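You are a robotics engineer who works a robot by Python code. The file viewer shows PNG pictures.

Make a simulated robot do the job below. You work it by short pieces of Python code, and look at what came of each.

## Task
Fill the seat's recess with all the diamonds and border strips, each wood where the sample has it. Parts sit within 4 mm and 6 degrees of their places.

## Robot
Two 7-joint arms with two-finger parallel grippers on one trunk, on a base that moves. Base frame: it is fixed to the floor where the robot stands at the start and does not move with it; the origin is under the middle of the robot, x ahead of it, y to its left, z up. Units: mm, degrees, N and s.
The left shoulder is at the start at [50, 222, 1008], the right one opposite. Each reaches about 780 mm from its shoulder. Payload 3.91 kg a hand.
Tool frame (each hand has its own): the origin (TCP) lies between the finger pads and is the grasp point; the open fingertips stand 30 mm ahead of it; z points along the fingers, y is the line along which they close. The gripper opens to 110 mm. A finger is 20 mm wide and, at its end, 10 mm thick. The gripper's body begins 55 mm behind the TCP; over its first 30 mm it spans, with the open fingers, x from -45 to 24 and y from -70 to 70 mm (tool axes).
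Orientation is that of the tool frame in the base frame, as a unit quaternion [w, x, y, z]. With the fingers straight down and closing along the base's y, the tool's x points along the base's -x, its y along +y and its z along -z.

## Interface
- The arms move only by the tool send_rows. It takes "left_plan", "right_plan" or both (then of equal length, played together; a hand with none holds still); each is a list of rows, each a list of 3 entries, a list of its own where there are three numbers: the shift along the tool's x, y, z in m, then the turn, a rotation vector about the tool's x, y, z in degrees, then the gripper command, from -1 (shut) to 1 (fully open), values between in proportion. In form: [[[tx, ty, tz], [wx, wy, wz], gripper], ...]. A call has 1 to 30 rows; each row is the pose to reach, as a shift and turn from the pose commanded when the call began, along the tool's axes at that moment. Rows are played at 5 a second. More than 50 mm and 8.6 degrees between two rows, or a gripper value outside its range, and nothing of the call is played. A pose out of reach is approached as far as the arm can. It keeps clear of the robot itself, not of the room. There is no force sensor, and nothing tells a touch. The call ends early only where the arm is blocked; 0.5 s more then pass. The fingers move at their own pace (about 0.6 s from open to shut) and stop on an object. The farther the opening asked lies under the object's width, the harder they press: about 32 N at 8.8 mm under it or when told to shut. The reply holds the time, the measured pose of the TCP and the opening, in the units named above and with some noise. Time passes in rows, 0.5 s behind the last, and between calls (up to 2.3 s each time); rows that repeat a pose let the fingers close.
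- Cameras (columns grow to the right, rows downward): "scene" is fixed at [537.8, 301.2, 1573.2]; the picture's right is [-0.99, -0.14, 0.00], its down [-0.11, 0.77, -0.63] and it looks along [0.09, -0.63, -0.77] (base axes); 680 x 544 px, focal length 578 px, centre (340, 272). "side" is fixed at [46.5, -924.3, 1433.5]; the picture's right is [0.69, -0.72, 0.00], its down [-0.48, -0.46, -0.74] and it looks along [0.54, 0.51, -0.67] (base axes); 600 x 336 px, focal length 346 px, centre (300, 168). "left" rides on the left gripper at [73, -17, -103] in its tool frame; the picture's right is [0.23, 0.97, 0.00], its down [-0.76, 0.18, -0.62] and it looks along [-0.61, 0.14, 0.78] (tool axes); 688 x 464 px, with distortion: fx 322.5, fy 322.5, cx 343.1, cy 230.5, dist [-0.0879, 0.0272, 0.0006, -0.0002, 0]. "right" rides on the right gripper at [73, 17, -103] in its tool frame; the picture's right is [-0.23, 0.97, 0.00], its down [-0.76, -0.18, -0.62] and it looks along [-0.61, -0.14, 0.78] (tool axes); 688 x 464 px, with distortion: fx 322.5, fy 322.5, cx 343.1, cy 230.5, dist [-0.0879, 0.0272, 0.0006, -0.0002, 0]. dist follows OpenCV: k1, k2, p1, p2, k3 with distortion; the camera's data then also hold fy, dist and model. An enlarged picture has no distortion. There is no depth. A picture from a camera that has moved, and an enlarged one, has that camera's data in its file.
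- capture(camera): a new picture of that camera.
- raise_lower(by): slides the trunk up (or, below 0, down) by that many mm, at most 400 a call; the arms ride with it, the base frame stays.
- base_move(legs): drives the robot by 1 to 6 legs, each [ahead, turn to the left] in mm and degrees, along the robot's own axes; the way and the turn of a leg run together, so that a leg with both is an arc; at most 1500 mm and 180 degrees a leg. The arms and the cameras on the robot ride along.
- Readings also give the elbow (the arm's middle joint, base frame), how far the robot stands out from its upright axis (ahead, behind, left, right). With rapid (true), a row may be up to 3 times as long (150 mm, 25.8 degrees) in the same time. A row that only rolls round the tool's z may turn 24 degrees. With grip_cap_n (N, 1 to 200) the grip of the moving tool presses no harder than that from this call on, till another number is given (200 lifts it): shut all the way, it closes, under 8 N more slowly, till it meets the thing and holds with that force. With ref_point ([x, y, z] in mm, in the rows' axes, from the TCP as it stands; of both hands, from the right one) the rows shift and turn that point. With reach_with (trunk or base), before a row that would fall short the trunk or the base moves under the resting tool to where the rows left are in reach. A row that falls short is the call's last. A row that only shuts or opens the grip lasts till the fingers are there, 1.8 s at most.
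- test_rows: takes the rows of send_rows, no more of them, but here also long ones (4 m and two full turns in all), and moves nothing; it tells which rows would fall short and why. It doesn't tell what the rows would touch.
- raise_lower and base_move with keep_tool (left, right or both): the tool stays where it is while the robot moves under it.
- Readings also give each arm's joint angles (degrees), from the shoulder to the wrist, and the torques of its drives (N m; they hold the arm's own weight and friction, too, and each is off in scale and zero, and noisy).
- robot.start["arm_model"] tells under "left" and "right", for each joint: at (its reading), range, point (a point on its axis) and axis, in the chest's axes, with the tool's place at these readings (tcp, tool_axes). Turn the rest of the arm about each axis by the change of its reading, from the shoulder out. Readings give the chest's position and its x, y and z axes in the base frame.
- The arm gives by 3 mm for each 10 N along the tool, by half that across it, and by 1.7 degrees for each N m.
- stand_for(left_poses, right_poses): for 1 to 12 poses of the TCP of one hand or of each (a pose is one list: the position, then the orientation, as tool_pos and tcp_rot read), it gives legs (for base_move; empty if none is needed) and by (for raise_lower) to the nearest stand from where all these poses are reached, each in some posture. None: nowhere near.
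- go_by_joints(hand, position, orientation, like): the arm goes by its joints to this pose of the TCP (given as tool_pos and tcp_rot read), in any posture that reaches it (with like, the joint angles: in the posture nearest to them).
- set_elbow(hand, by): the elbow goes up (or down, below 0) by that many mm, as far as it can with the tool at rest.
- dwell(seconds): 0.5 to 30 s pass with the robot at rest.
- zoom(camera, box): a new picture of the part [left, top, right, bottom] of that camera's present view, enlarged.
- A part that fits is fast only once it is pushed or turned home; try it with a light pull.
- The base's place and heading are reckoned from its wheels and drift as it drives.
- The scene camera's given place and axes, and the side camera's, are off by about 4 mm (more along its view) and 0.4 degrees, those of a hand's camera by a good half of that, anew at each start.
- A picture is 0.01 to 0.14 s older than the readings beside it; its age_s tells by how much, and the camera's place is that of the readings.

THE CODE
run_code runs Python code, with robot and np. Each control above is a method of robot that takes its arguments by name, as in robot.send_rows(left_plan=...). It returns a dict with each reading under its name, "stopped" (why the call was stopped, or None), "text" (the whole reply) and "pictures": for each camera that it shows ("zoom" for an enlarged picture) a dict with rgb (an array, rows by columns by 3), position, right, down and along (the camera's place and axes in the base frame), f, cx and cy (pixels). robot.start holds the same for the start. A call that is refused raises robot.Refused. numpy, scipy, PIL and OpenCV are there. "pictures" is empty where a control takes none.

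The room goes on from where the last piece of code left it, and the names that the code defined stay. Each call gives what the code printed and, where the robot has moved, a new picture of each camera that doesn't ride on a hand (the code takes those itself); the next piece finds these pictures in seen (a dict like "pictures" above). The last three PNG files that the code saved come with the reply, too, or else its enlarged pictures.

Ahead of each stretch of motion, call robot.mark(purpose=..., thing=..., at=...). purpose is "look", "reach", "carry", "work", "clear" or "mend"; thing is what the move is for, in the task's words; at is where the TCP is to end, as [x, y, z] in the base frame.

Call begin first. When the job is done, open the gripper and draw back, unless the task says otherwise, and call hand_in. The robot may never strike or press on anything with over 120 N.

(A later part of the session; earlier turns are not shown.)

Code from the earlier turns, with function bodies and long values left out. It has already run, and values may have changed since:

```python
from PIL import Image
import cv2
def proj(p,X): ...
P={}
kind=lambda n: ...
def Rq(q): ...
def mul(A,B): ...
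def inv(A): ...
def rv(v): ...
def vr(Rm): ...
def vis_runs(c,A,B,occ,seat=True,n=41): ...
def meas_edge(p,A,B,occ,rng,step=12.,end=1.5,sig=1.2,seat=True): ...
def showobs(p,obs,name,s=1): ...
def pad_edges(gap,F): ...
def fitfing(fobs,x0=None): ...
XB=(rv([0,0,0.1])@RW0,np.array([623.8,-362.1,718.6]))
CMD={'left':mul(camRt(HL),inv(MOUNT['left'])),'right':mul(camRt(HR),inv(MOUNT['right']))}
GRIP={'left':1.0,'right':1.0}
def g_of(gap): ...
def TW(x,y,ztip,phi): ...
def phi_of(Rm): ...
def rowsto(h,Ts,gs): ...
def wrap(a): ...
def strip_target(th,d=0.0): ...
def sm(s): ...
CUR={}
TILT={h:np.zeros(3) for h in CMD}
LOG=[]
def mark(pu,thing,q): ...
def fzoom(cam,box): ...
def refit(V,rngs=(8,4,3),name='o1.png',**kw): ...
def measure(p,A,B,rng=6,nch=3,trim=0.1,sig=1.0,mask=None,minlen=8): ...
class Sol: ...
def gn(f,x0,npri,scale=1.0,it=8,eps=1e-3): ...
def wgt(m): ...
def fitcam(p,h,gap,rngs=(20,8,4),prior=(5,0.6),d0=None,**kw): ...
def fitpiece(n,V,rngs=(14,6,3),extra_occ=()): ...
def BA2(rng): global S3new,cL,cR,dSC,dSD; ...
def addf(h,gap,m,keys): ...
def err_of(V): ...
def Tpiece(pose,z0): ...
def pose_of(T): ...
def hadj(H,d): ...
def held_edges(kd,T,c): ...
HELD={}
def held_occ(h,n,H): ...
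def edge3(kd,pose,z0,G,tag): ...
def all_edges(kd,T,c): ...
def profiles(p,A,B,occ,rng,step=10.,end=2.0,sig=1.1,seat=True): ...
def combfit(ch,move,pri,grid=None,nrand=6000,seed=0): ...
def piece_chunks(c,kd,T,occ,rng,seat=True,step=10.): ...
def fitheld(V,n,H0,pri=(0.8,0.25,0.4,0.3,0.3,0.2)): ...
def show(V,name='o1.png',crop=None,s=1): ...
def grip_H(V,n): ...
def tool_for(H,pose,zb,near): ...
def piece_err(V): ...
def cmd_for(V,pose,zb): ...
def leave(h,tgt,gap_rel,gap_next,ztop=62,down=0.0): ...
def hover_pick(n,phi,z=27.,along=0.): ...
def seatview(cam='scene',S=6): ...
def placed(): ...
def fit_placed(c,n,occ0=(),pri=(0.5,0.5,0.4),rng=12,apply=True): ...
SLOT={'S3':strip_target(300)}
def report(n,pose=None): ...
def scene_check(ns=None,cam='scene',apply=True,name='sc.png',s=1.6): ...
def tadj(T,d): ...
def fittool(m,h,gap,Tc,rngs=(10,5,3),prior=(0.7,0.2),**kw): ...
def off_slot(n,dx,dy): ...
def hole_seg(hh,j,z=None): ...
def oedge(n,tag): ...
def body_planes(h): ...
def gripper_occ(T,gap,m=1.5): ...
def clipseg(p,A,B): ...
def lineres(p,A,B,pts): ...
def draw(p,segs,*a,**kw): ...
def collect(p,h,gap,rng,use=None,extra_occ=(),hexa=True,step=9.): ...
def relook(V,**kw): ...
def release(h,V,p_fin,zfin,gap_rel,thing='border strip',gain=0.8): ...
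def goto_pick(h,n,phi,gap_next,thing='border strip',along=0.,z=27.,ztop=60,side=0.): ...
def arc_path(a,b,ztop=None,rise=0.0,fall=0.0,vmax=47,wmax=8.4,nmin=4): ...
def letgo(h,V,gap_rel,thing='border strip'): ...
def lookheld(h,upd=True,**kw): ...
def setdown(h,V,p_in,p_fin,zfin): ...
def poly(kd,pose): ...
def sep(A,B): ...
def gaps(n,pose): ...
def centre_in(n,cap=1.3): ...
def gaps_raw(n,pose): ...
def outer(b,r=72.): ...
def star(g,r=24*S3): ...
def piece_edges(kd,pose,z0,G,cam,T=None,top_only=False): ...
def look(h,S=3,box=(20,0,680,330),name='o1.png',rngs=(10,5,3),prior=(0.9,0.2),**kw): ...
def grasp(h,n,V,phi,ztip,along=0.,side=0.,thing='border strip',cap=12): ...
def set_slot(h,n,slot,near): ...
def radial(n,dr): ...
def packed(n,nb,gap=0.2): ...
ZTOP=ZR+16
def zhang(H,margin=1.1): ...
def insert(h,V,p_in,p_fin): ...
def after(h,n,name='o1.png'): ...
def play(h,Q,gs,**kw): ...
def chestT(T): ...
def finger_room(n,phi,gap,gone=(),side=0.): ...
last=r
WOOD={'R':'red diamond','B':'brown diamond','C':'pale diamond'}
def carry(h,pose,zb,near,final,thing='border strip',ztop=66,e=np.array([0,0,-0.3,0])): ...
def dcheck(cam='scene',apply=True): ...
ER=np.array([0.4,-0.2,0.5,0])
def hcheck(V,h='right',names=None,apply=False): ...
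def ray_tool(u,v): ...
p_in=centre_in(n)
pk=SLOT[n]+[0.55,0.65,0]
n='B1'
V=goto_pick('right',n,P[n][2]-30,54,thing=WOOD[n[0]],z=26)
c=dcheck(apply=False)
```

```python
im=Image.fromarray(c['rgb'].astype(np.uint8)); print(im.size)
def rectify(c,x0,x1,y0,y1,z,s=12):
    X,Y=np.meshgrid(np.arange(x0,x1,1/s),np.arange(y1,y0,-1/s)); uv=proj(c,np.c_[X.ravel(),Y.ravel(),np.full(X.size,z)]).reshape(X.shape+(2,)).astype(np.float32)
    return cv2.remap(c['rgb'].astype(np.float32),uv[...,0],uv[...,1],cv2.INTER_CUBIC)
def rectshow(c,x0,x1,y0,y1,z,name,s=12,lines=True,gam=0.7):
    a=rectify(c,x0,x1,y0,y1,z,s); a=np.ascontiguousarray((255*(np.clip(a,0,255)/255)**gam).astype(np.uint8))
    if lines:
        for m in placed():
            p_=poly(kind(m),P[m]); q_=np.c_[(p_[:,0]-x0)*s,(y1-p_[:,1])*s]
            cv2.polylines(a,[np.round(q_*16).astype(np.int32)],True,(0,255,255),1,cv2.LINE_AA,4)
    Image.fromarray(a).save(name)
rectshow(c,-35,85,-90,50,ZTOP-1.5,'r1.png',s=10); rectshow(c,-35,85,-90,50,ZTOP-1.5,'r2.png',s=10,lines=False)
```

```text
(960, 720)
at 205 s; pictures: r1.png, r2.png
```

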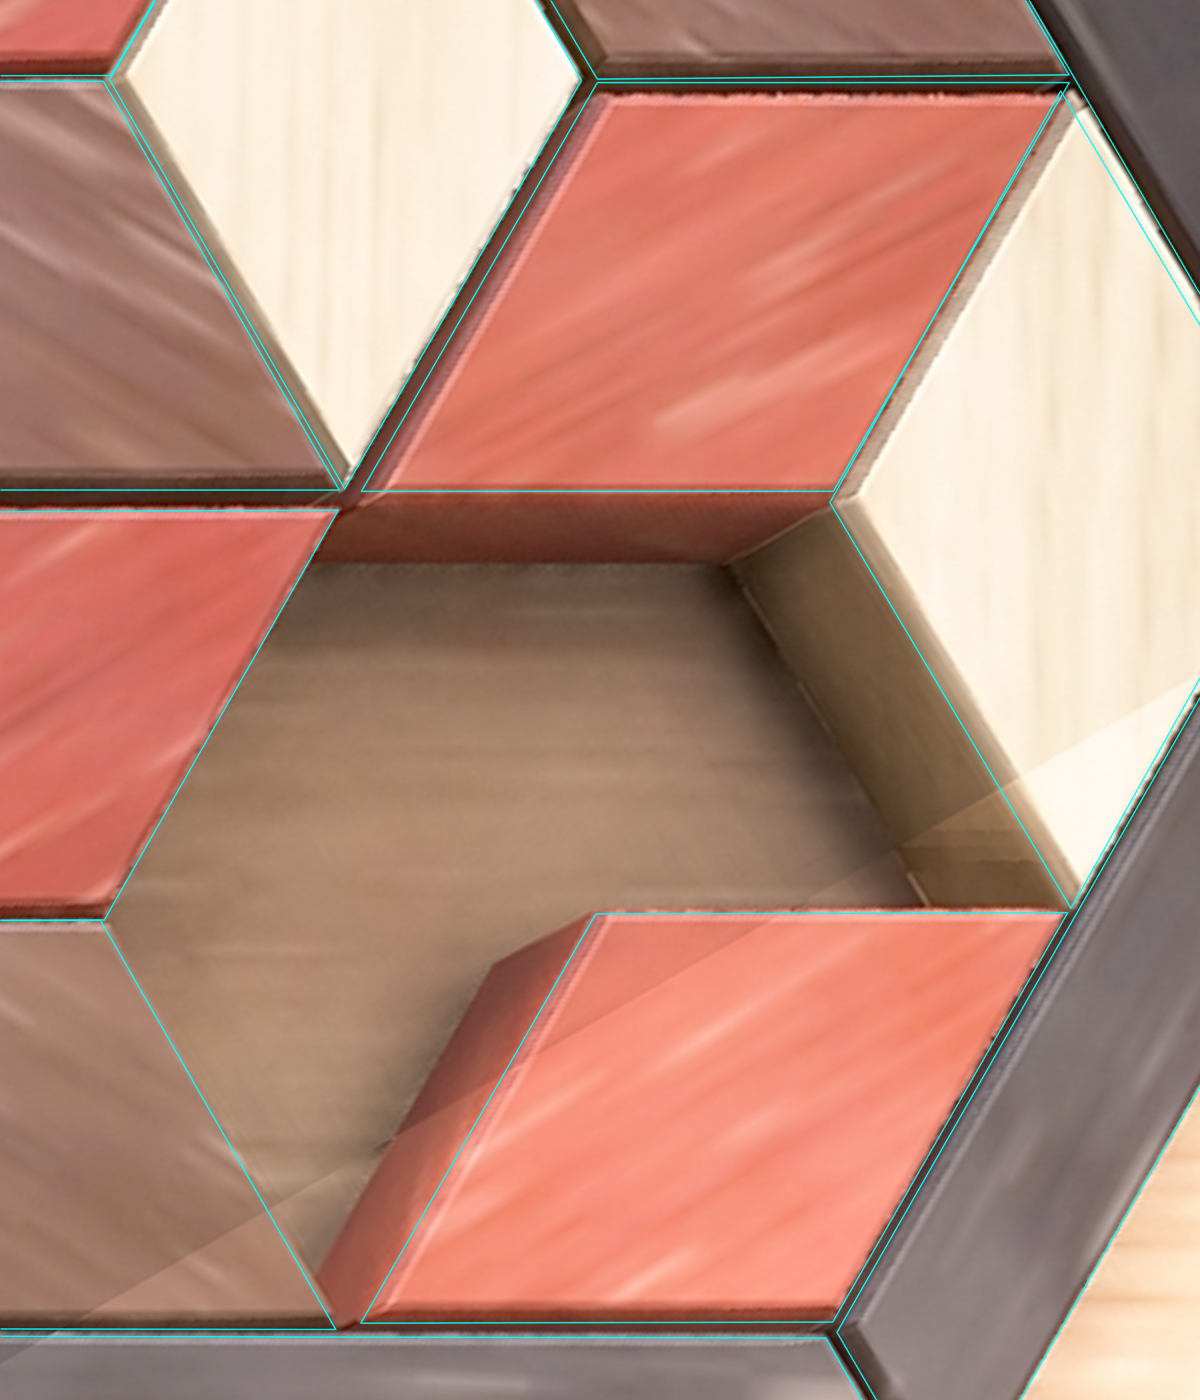

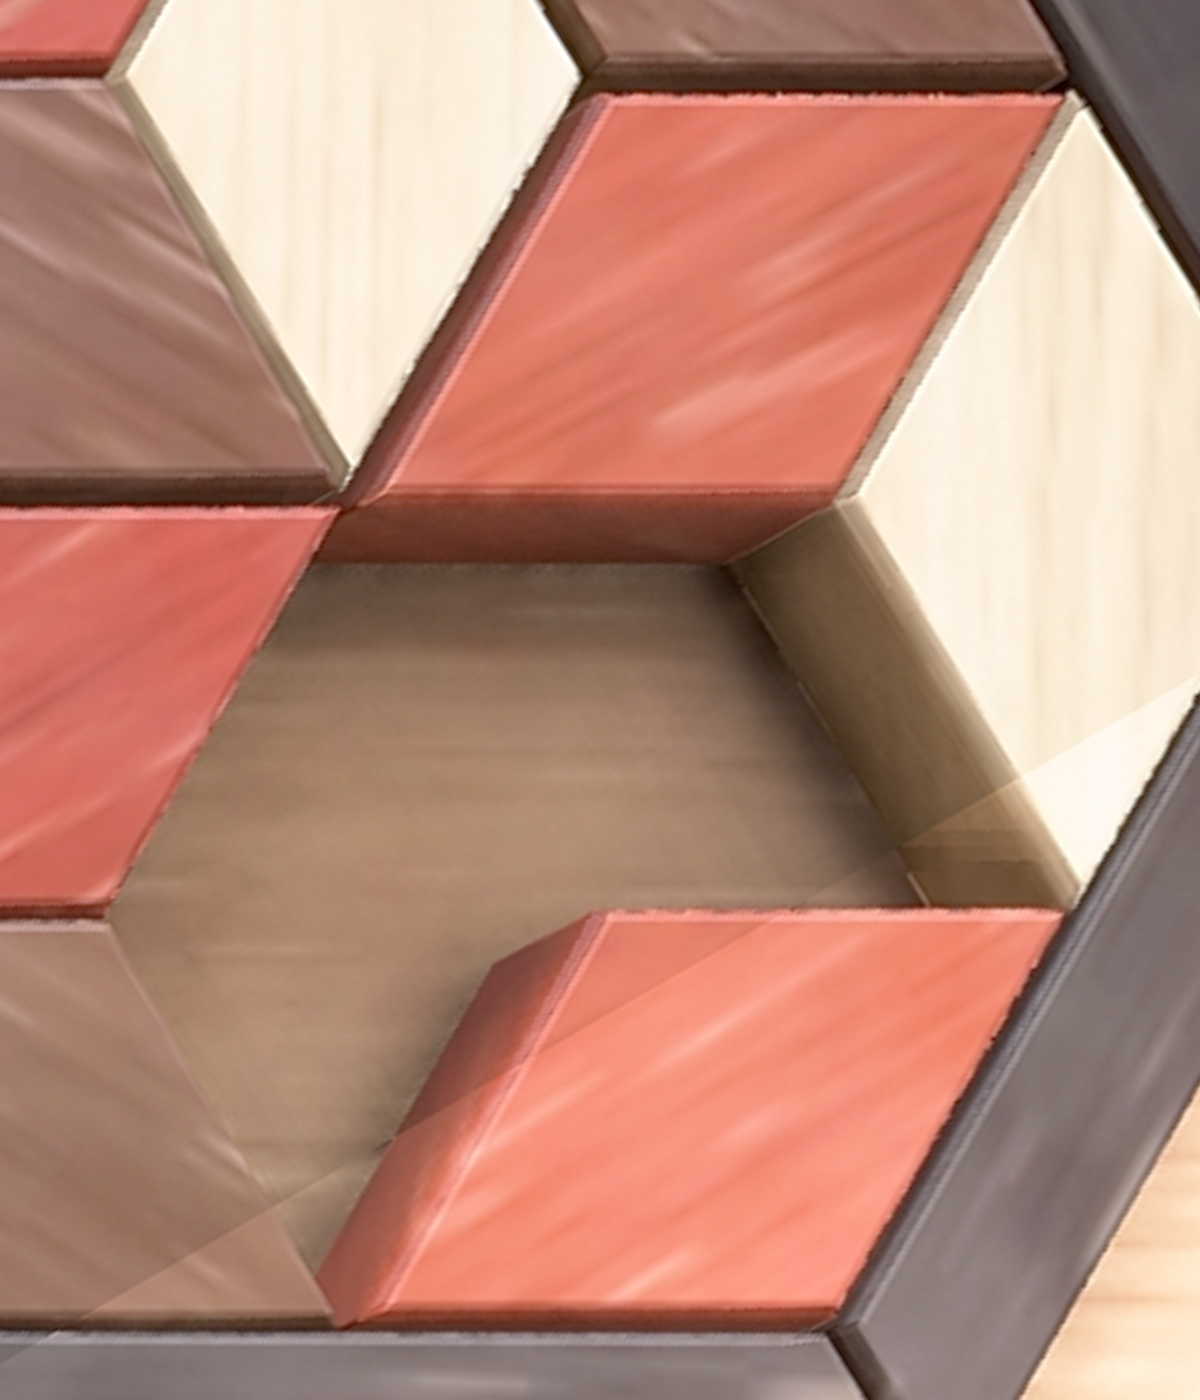

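```python
P['R1']=P['R1']+[0.05,-1.3,-0.2]; P['C2']=P['C2']+[0.6,-0.5,-0.8]; P['B3']=P['B3']+[0.1,0.15,-0.6]
def playT(h,Ts,gs,**kw):
    global last
    gs=np.broadcast_to(gs,len(Ts)); T_=Ts[-1]; Ts=[(rv(TILT[h])@T[0],T[1]) for T in Ts]
    plan={h+'_plan':rowsto(h,Ts,gs)}; t=robot.test_rows(**plan)['text']; assert 'every row' in t,t
    r=robot.send_rows(**plan,**kw); last=r
    CMD[h]=mul(XB,Ts[-1]); CUR[h]=np.r_[T_[1]+30*T_[0][:,2],CUR[h][3]+wrap(phi_of(T_[0])-CUR[h][3])]; GRIP[h]=float(gs[-1])
    M=mul(inv(XB),(Rq(r[h+'_tcp_rot']),np.array(r[h+'_tool_pos']))); LOG.append((h,CUR[h].copy(),r))
    print(h,'t',r['time_s'],'cmd',CUR[h].round(2),'read-cmd',(M[1]-Ts[-1][1]).round(1),vr(M[0]@Ts[-1][0].T).round(2),'gap',r[h+'_finger_gap'],'q',r[h+'_joint angles'],'STOP '+str(r['stopped']) if r['stopped'] else '')
    print('   torques',r[h+'_joint torques']); return r
def tilted(q,H,rot):
    T=TW(*q); o=mul(T,H)[1]; Rm=rv(rot); return Rm@T[0],o+Rm@(T[1]-o)
V=grasp('right',n,V,P[n][2]-30,10.0,thing=WOOD[n[0]]); set_slot('right',n,star(330),120)
H=HELD['right'][1]; q=tool_for(H,SLOT[n]+[0.3,-1.8,0],39.8,120)-ER
Q=arc_path(CUR['right'],q,ztop=66); w_=sm(np.clip((np.arange(len(Q))-2)/(len(Q)-5),0,1))
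Ts=[tilted(x,H,[-7*a_,0,0]) for x,a_ in zip(Q,w_)]
mark('carry',WOOD[n[0]],tool_for(H,SLOT[n],25,120)); playT('right',Ts,-1)
V=lookheld('right',rngs=(16,8,4,3)); print(gaps(n,pose_of(mul(V['T'],V['H'])))); hcheck(V)
```

```text
right t 207.4 cmd [213.9  170.07   9.13  65.6 ] read-cmd [-0.7 -1.5  0.2] [-0.12 -0.11 -0.12] gap 40.6 q [81.5, 24.1, -84.0, 53.8, -97.8, 87.7, -127.0] chest z 1002.2 
   torques [14.39, 0.53, 3.42, 0.25, -0.04, 0.04, -0.01]
vis-cmd [ 0.21 -1.24  0.46 -0.05 -0.07 -0.14] sd [0.75 0.46 0.6  0.19 0.18 0.17] res 0.25 n 9 | tip [214.11 168.83   9.58] 65.47
held d [-0.25  0.12 -0.4  -0.15  0.11  0.15] sd [0.06 0.05 0.13 0.17 0.15 0.1 ] (49, 61, 0.35) | in W [214.08 169.09  95.32] z -0.02 tilt [0.11 0.09]
H [-0.22  0.15 39.6 ]
slot [ 36.   -20.78 150.  ] hand 120.1
right t 210.3 cmd [ 36.14 -21.33  48.85 120.33] read-cmd [ 2.7 -0.2  0.6] [-0.18 -0.05  0.07] gap 40.6 q [82.1, 19.4, -83.5, 96.7, -90.0, 96.5, -133.8] 
   torques [11.69, 0.5, 4.14, 0.55, -0.02, -0.01, 0.01]
vis-cmd [ 1.82 -0.27  1.48 -0.17 -0.06  0.19] sd [0.06 0.05 0.05 0.06 0.03 0.03] res 0.18 n 55 | tip [ 37.96 -21.6   50.32] 120.53
held d [ 0.4   0.08  0.01 -0.08  0.04  0.06] sd [0.04 0.04 0.05 0.17 0.18 0.09] (49, 57, 0.68) | in W [ 37.86 -23.09 150.33] z 40.82 tilt [0.04 7.4 ]
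B1 off slot: world (1.86, -2.30) local (-2.76, 1.07) turn 0.33 z 40.82
{'C2': -0.09, 'B2': 3.92, 'R1': 2.17, 'R3': -2.25, 'S6': -1.66}
C1 off slot: world (-0.07, -0.83) local (-0.83, 0.07) turn 0.20 | d [ 0.5  -1.29  0.15] sd [0.12 0.1  0.28] (12, 13, 0.38)
C2 off slot: world (0.10, 0.08) local (0.08, -0.10) turn 0.02 | d [-0.04  0.49  0.1 ] sd [0.04 0.07 0.2 ] (20, 20, 0.33)
C3 off slot: world (0.16, -1.54) local (-1.54, -0.16) turn 0.07 | d [ 0.66 -2.01  0.17] sd [0.1  0.15 0.49] (9, 10, 0.41)
B2 hidden
B3 off slot: world (-0.95, -1.05) local (-0.30, -1.38) turn -0.20 | d [-1.33 -1.52 -0.12] sd [0.19 0.11 0.72] (5, 8, 0.1)
B4 off slot: world (-0.79, 0.24) local (-0.80, -0.19) turn -0.01 | d [0.04 0.29 0.08] sd [0.04 0.03 0.07] (53, 54, 0.36)
R1 hidden
R2 off slot: world (-1.08, -1.05) local (-1.46, -0.37) turn 0.38 | d [-0.56 -0.27  0.1 ] sd [0.09 0.1  0.26] (19, 21, 0.4)
R3 off slot: world (-0.08, 0.21) local (0.04, 0.22) turn 0.08 | d [-0.45 -0.4  -0.06] sd [0.04 0.03 0.07] (49, 51, 0.53)
R4 hidden
at 210 s; pictures: scene, side, o2.png, o1.png
```

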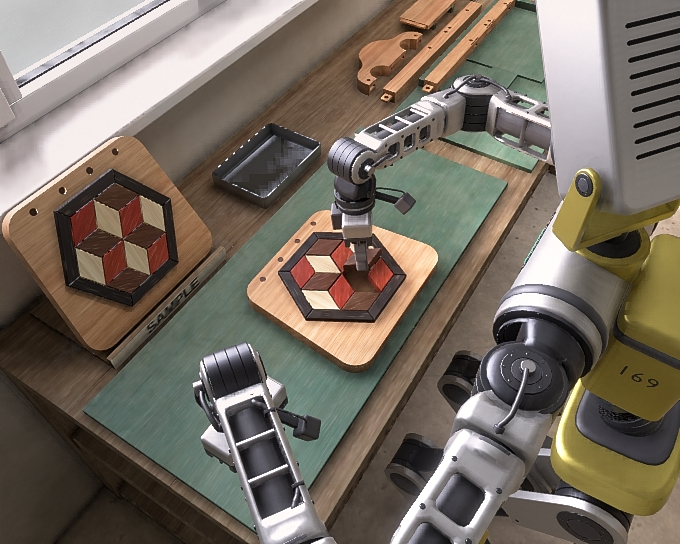

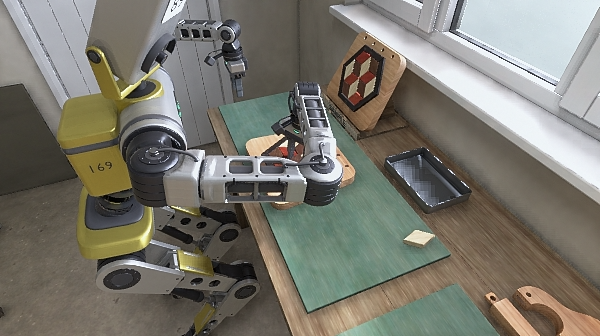

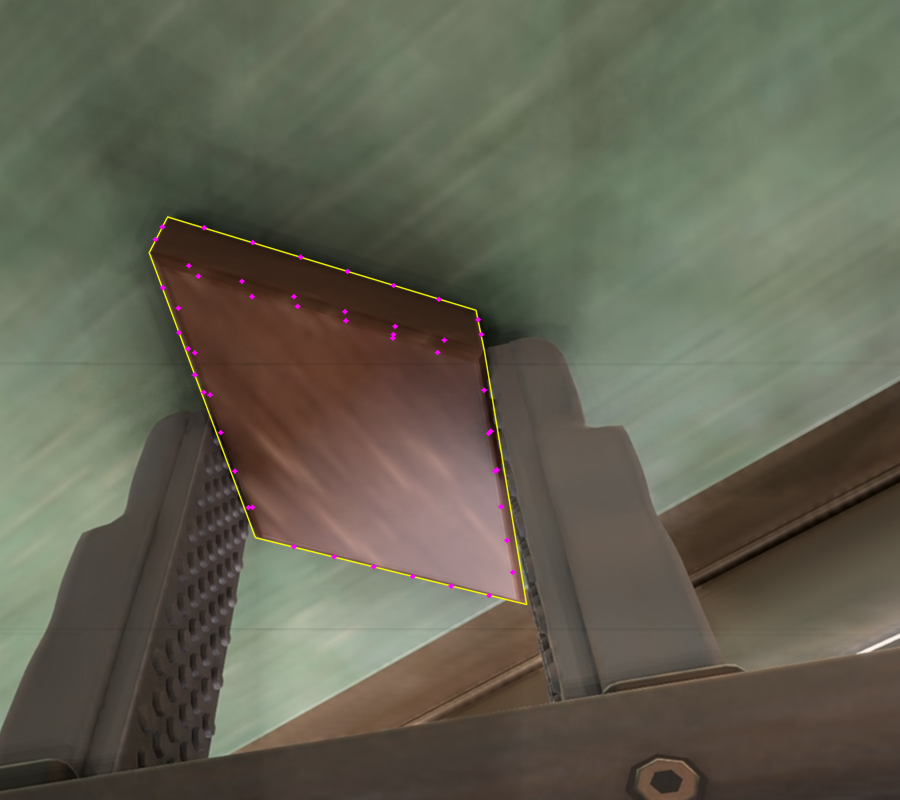

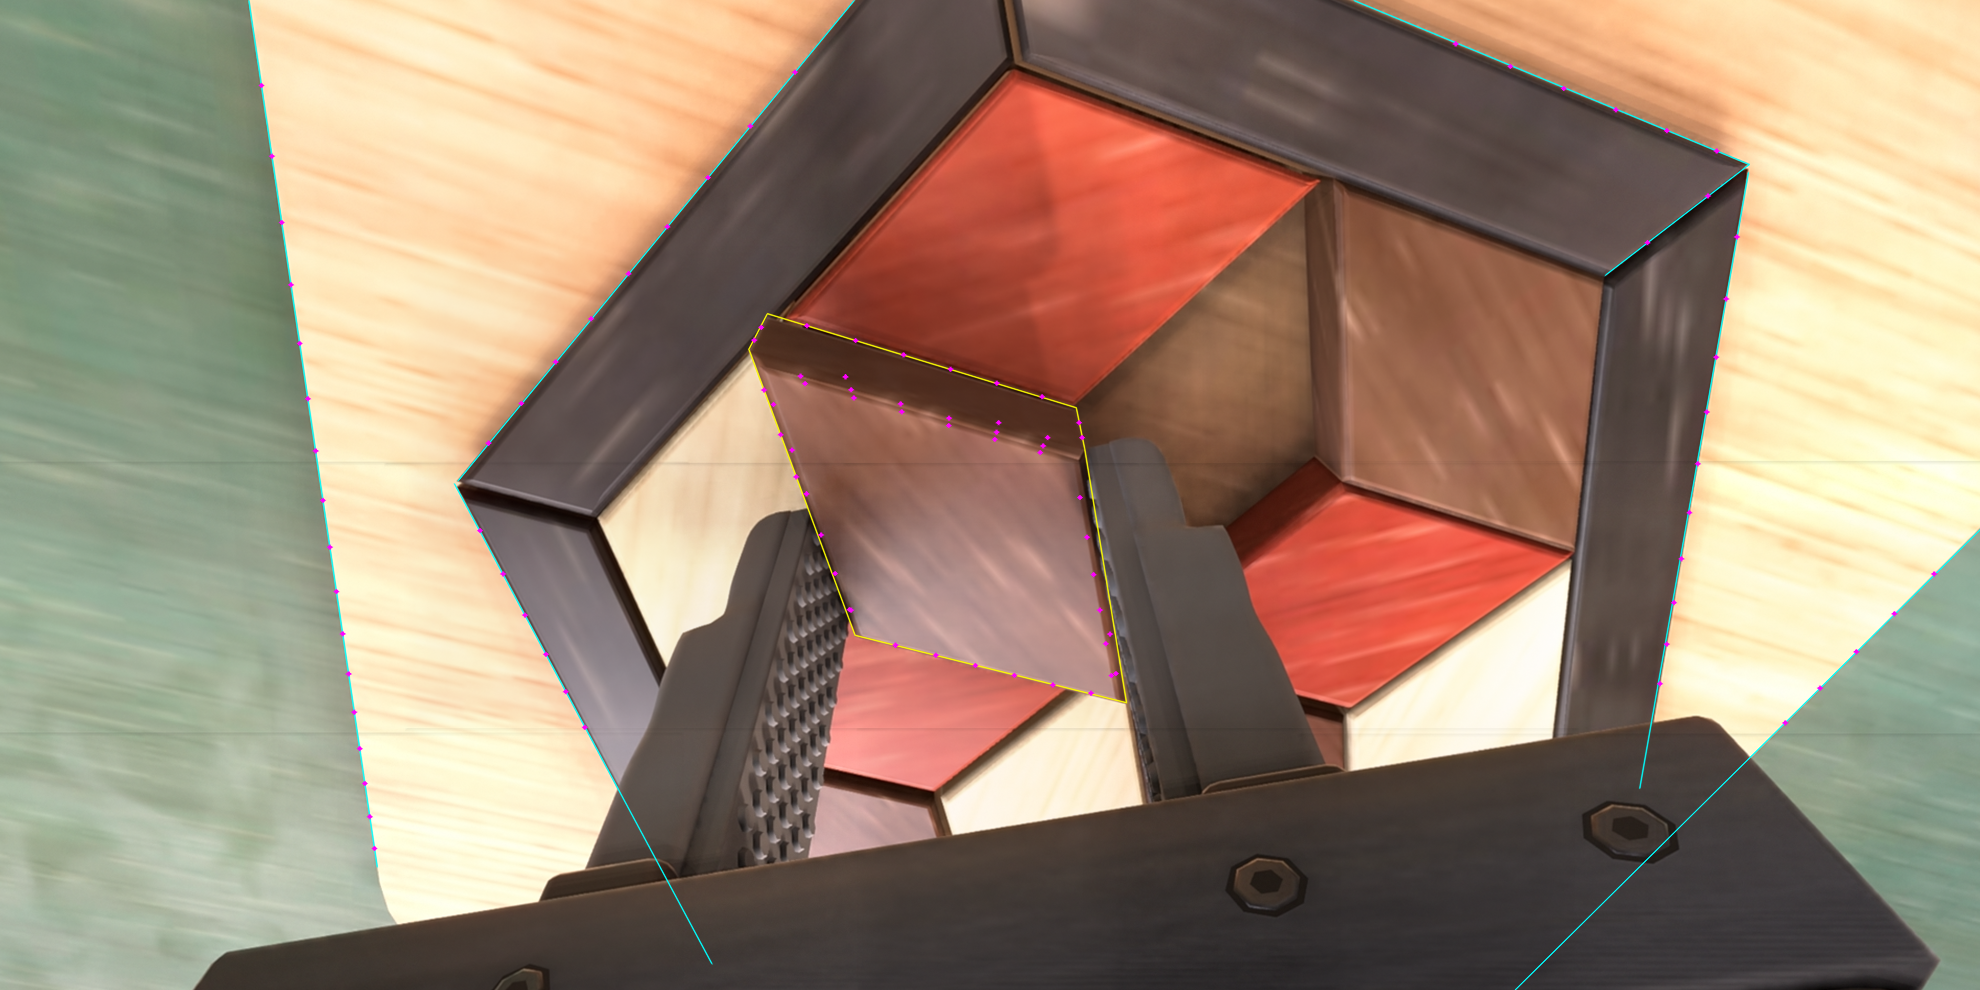

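```python
H=V['H']; HELD['right']=(n,H); e_=np.array([1.2,-0.2,1.2,0.15])
def stepT(dx,dy,z,tl,e): return tilted(tool_for(H,SLOT[n]+[dx,dy,0],z,120)-e,H,[-tl,0,0])
Ts=[stepT(*s_,e_) for s_ in [(0,-1.6,38,7),(0,-1.6,34,7),(0,-1.3,32.4,7),(-0.15,-0.2,32.3,7),(-0.3,0.9,32.3,7)]]
playT('right',Ts,-1)
V=lookheld('right',upd=False); print(gaps(n,pose_of(mul(V['T'],V['H']))))
```

```text
right t 211.4 cmd [ 34.61 -18.23  40.61 120.25] read-cmd [ 0.6 -0.3  1.3] [-0.18 -0.04  0.16] gap 40.6 q [81.4, 18.8, -84.1, 95.7, -90.8, 95.7, -134.3] 
   torques [11.88, -0.58, 4.23, 0.26, 0.03, 0.09, -0.03]
vis-cmd [ 0.85 -0.68  1.68 -0.19 -0.06  0.21] sd [0.05 0.05 0.04 0.05 0.03 0.03] res 0.27 n 56 | tip [ 35.47 -18.9   42.29] 120.46
held d [-0.35 -0.05  0.03 -0.    0.12  0.04] sd [0.04 0.04 0.05 0.17 0.18 0.09] (53, 57, 0.79) | in W [ 35.24 -20.09 150.22] z 32.72 tilt [-0.02  7.52]
B1 off slot: world (-0.63, 0.39) local (0.74, -0.02) turn 0.25 z 32.78
{'C2': 0.76, 'C3': 1.28, 'B2': 1.16, 'R1': -0.51, 'R2': 1.39, 'R3': 0.47, 'S6': 1.84}
at 211 s; pictures: scene, side, o1.png
```

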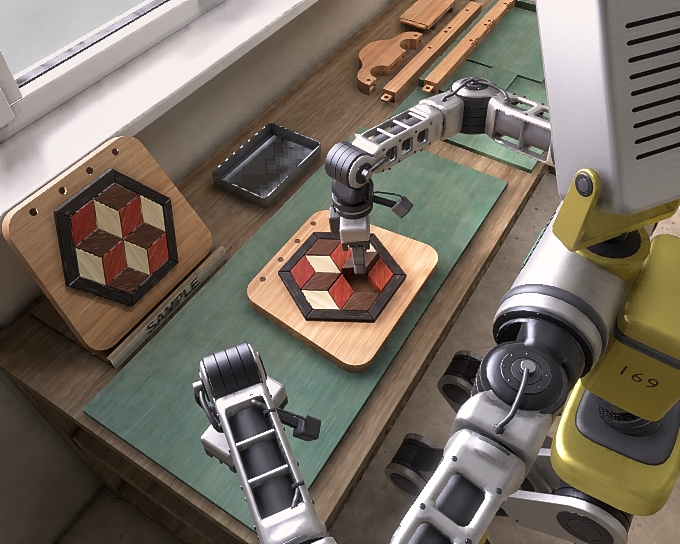

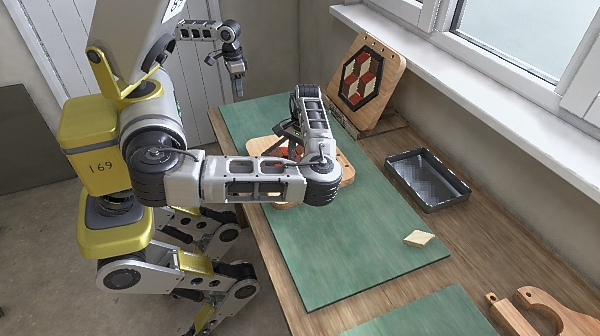

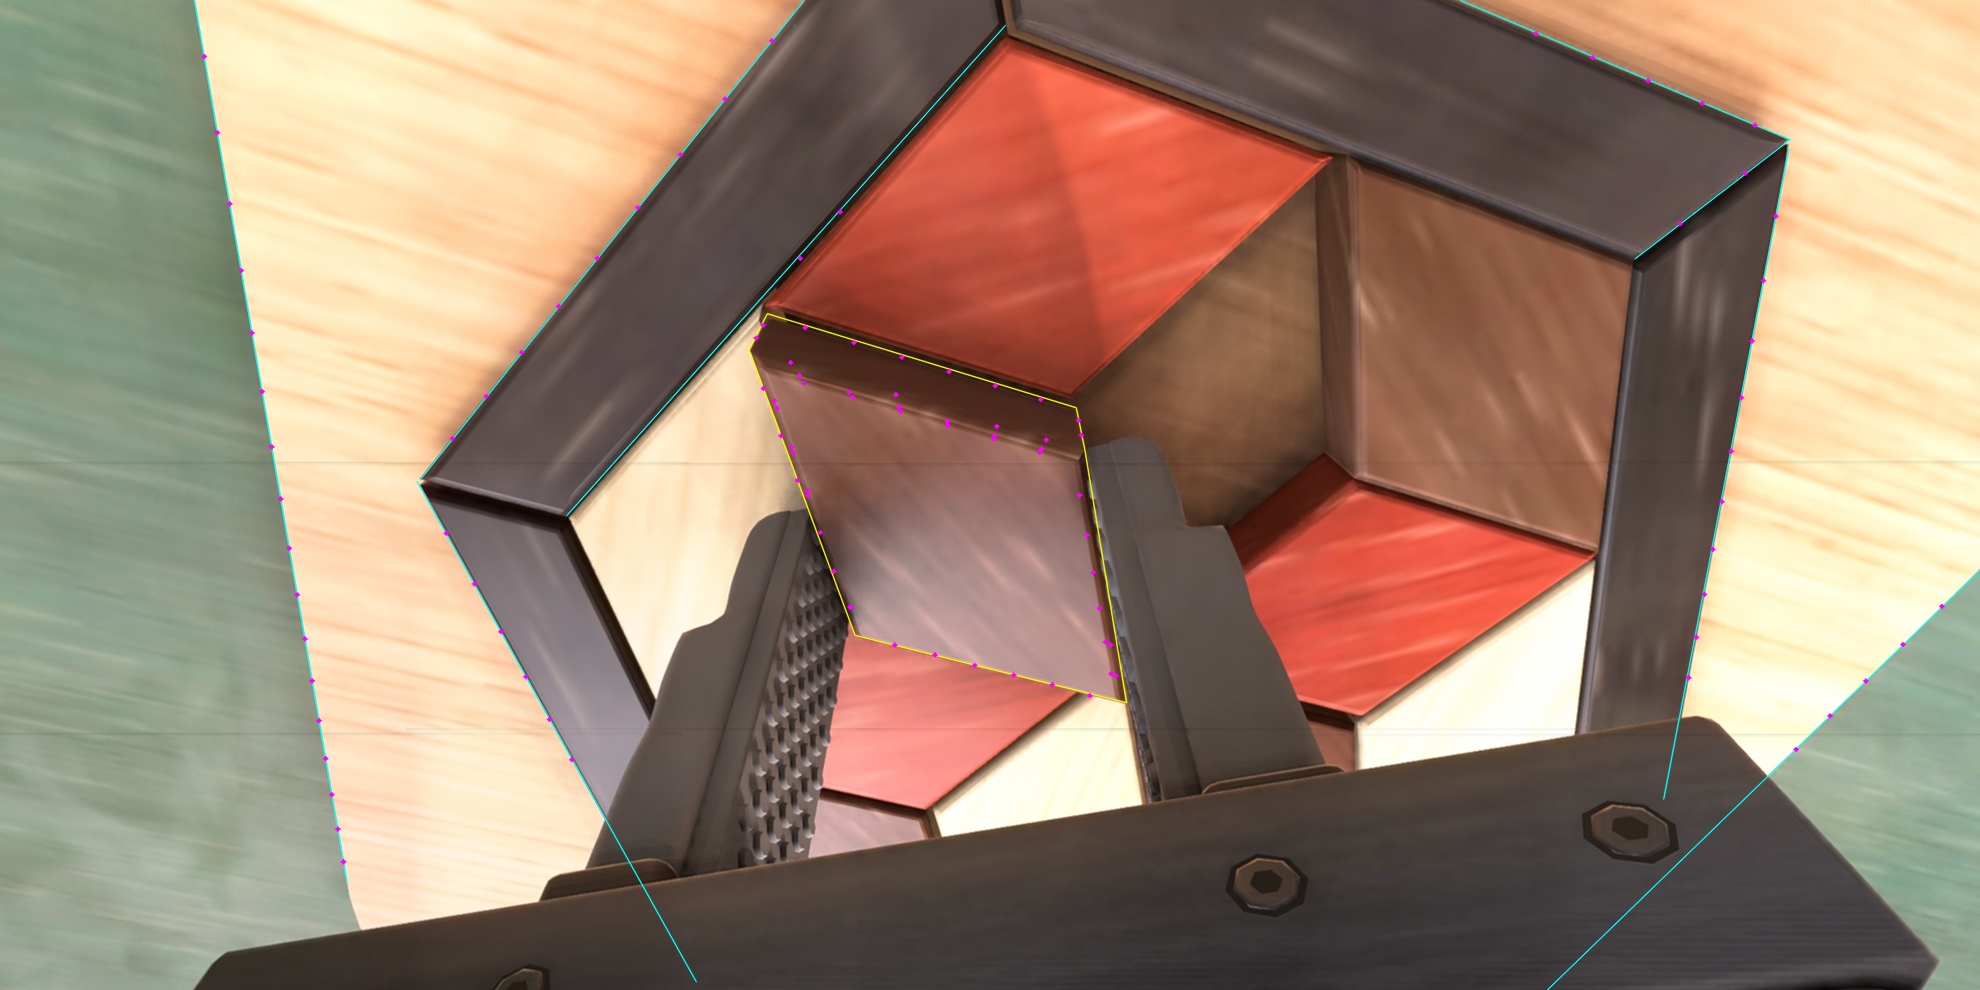

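```python
H=HELD['right'][1]; e_=np.array([0.8,-0.55,1.3,0.2]); zf=zhang(H)
Ts=[stepT(*s_,e_) for s_ in [(-0.4,0.8,31.3,5),(-0.35,0.8,29.8,2.2),(-0.25,0.7,28.0,0.3),(0.2,0.3,zf+1,0),(0.7,-0.3,zf+0.2,0)]]
playT('right',Ts,-1)
V=lookheld('right',upd=False); print(gaps(n,pose_of(mul(V['T'],V['H']))),'tips above parts',round(V['T'][1][2]-30-ZTOP,2)); hcheck(V,names=['R3','B4','R2','C2'])
```

```text
right t 212.6 cmd [ 36.01 -20.25  33.9  120.01] read-cmd [-0.6  1.5 -0.3] [-0.2  -0.1   0.08] gap 40.6 q [81.4, 20.6, -85.9, 102.5, -97.4, 92.8, -129.5] 
   torques [11.11, 0.46, 4.2, 0.68, -0.09, -0.04, 0.0]
vis-cmd [ 0.26 -0.25  1.   -0.14 -0.08  0.29] sd [0.04 0.04 0.04 0.05 0.03 0.03] res 0.7 n 65 | tip [ 36.27 -20.5   34.9 ] 120.3
held d [-0.05 -0.03  0.01 -0.09  0.07  0.08] sd [0.06 0.05 0.05 0.18 0.18 0.1 ] (41, 47, 0.86) | in W [ 36.16 -20.77 150.01] z 25.28 tilt [0.09 0.5 ]
B1 off slot: world (0.17, -0.02) local (-0.16, -0.07) turn 0.09 z 25.29
{'C2': 0.37, 'C3': 1.94, 'B2': 1.48, 'R1': -0.07, 'R2': 1.97, 'R3': 0.04, 'S6': 0.94} tips above parts 1.0
R3 off slot: world (0.40, 0.52) local (0.61, 0.25) turn 0.07 | d [ 0.02 -0.08 -0.08] sd [0.04 0.03 0.07] (50, 51, 0.88)
B4 off slot: world (-0.27, -0.59) local (0.06, -0.65) turn -0.02 | d [ 0.55 -0.53  0.08] sd [0.04 0.03 0.07] (44, 54, 0.44)
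R2 off slot: world (-1.80, -2.53) local (-2.82, -1.29) turn 0.06 | d [-1.28 -1.74 -0.22] sd [0.08 0.09 0.24] (18, 21, 0.54)
C2 off slot: world (0.22, 0.01) local (0.01, -0.22) turn 0.03 | d [0.08 0.42 0.12] sd [0.04 0.08 0.17] (18, 18, 0.21)
at 213 s; pictures: scene, side, o1.png
```

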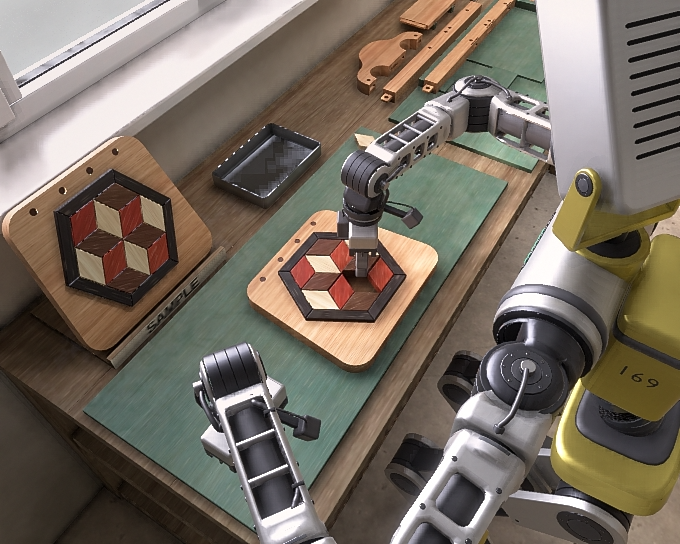

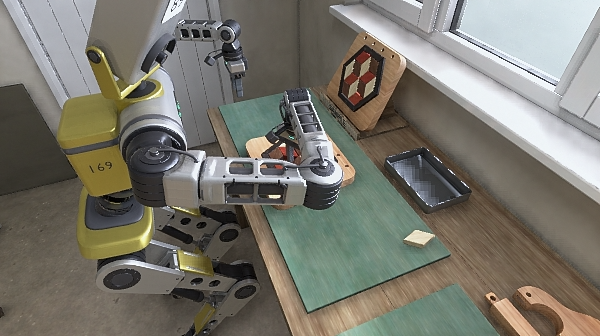

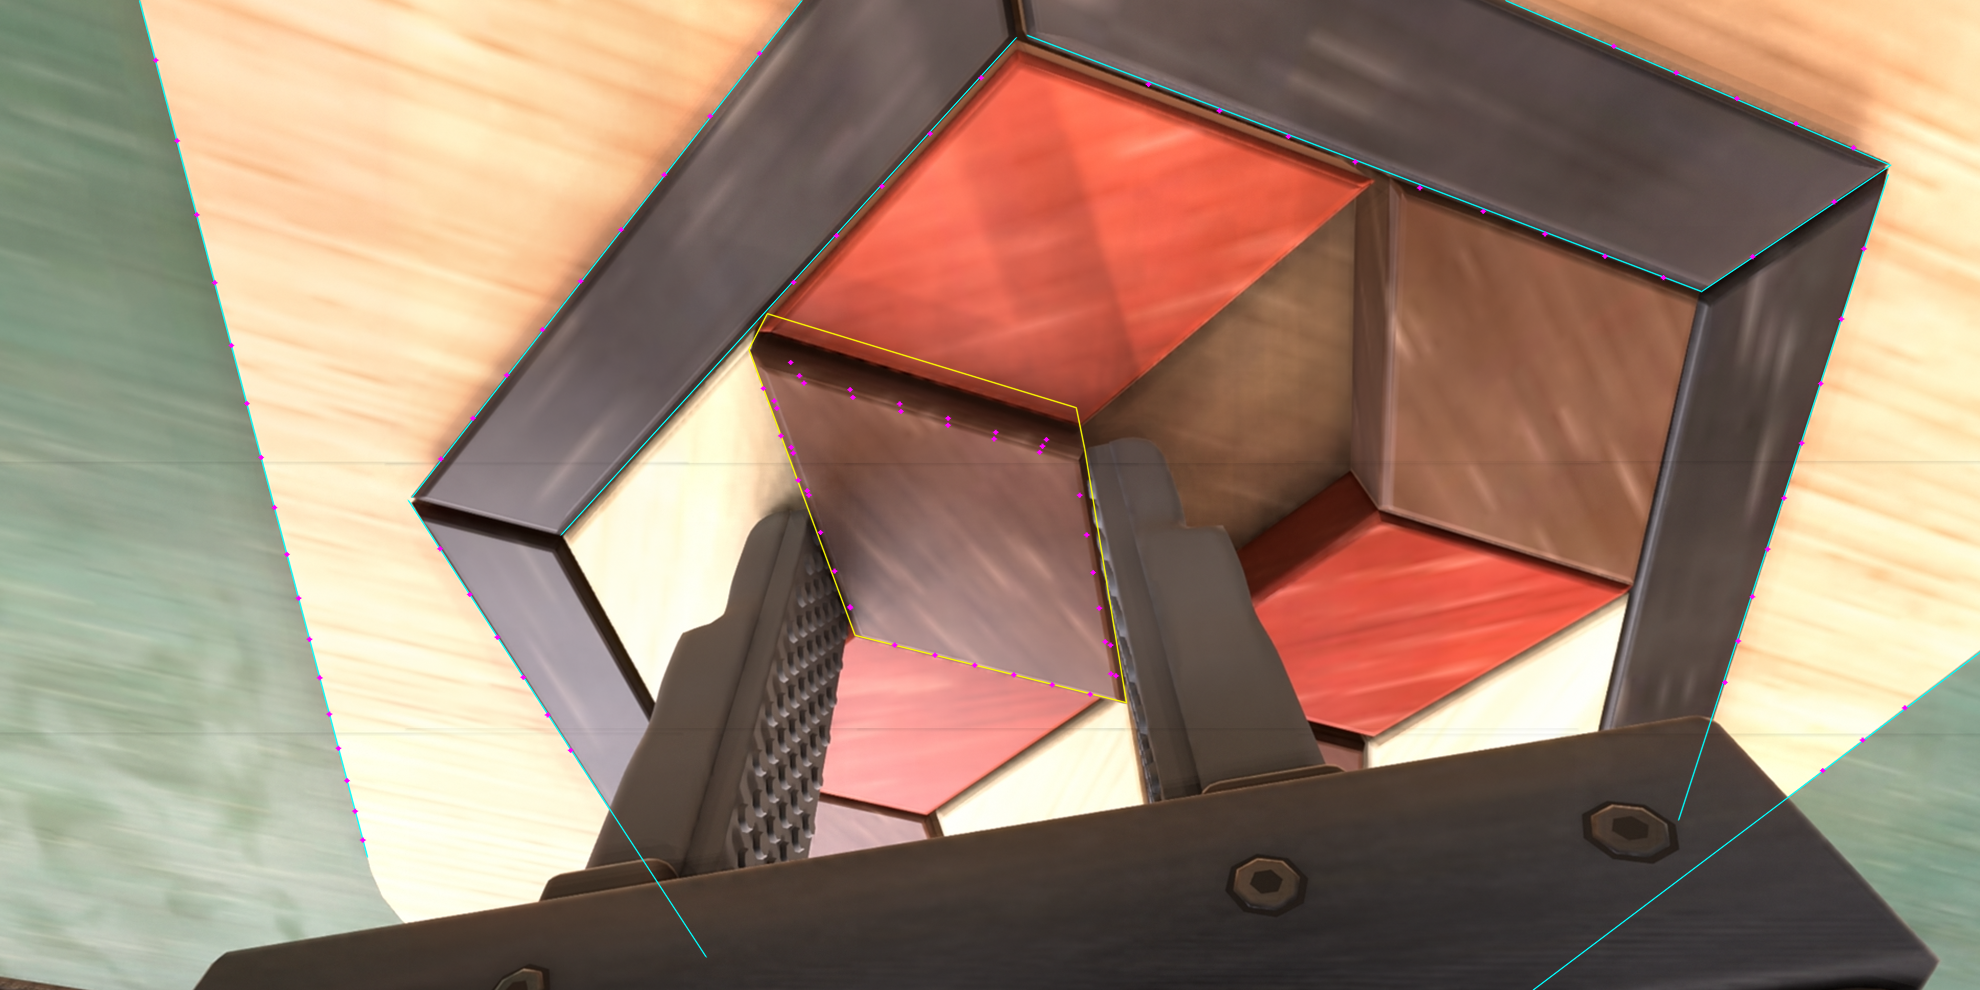

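```python
pk=SLOT[n]+[0.6,-0.6,0]
release('right',V,pk,zhang(V['H']),50,thing=WOOD[n[0]],gain=1.0)
n='C4'; print(finger_room(n,P[n][2]-30,54))
V=goto_pick('right',n,P[n][2]-30,54,thing=WOOD[n[0]],z=26); c=dcheck(apply=False)
rectshow(c,-60,85,-95,50,ZTOP-1.5,'r1.png',s=9)
```

```text
right t 213.5 cmd [ 36.46 -20.85  34.   119.92] read-cmd [-0.8 -1.4  0.4] [-0.26 -0.    0.17] gap 49.6 q [81.4, 20.7, -85.9, 102.8, -97.4, 92.8, -129.4] chest z 1002.2 
   torques [11.55, 0.32, 4.34, 0.57, -0.05, 0.06, 0.01]
('seat', 99)
right t 216.9 cmd [377.15 167.48  26.    47.28] read-cmd [ 1.3  0.1 -1.3] [ 0.09 -0.13 -0.12] gap 53.4 q [82.4, 36.3, -80.8, 44.1, -97.7, 88.8, -130.8] chest z 1002.2 
   torques [13.96, 1.5, 2.9, 0.56, -0.14, -0.02, 0.0]
vis-cmd [ 0.74 -0.18  0.55  0.06  0.   -0.15] sd [0.12 0.1  0.24 0.19 0.2  0.11] res 0.23 n 22 | tip [377.89 167.3   26.55] 47.13
C4 [377.15 167.49  77.34] res 0.27 22 [0.03 0.04 0.08]
moved by [-0.    0.01  0.06]
seat edges px [('back', -0.0), ('front', -0.3), ('L', -0.1), ('R', -0.0)]
C1 off slot: world (-0.39, 0.65) local (0.65, 0.39) turn -0.00 | d [ 0.18  0.19 -0.06] (37, 42, 0.5)
C2 off slot: world (0.49, 0.03) local (0.03, -0.49) turn -0.04 | d [0.35 0.44 0.04] (40, 40, 0.62)
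C3 off slot: world (-0.57, 0.39) local (0.39, 0.57) turn -0.18 | d [-0.08 -0.08 -0.08] (36, 40, 0.5)
B1 off slot: world (2.95, -0.19) local (-2.65, -1.31) turn -0.01 | d [ 2.35  0.41 -0.01] (40, 50, 0.63)
B2 off slot: world (-0.50, 0.62) local (-0.74, 0.29) turn -0.24 | d [ 0.01 -0.08 -0.23] (44, 45, 0.45)
B3 off slot: world (0.43, 0.52) local (0.11, 0.67) turn -0.17 | d [ 0.05  0.05 -0.09] (42, 50, 0.33)
B4 off slot: world (-0.24, -0.68) local (0.13, -0.71) turn -0.00 | d [ 0.59 -0.62  0.09] (42, 42, 0.57)
R1 off slot: world (-0.27, 1.57) local (0.55, 1.49) turn -1.20 | d [-0.81  2.3  -1.01] (52, 60, 0.86)
R2 off slot: world (-0.44, -0.70) local (-0.73, -0.39) turn 0.27 | d [ 0.08  0.09 -0.01] (49, 55, 0.64)
R3 off slot: world (1.01, 1.26) local (1.50, 0.59) turn -0.10 | d [ 0.63  0.65 -0.25] (54, 60, 0.61)
R4 off slot: world (-0.18, 0.73) local (0.22, 0.72) turn -0.33 | d [-0.38  0.18 -0.45] (53, 55, 1.15)
S1 off slot: world (2.12, 0.50) local (-0.63, -2.09) turn 0.03 | d [ 2.19 -0.1   0.01] (53, 67, 0.71)
at 217 s; pictures: scene, side, o1.png, sc.png, r1.png
```

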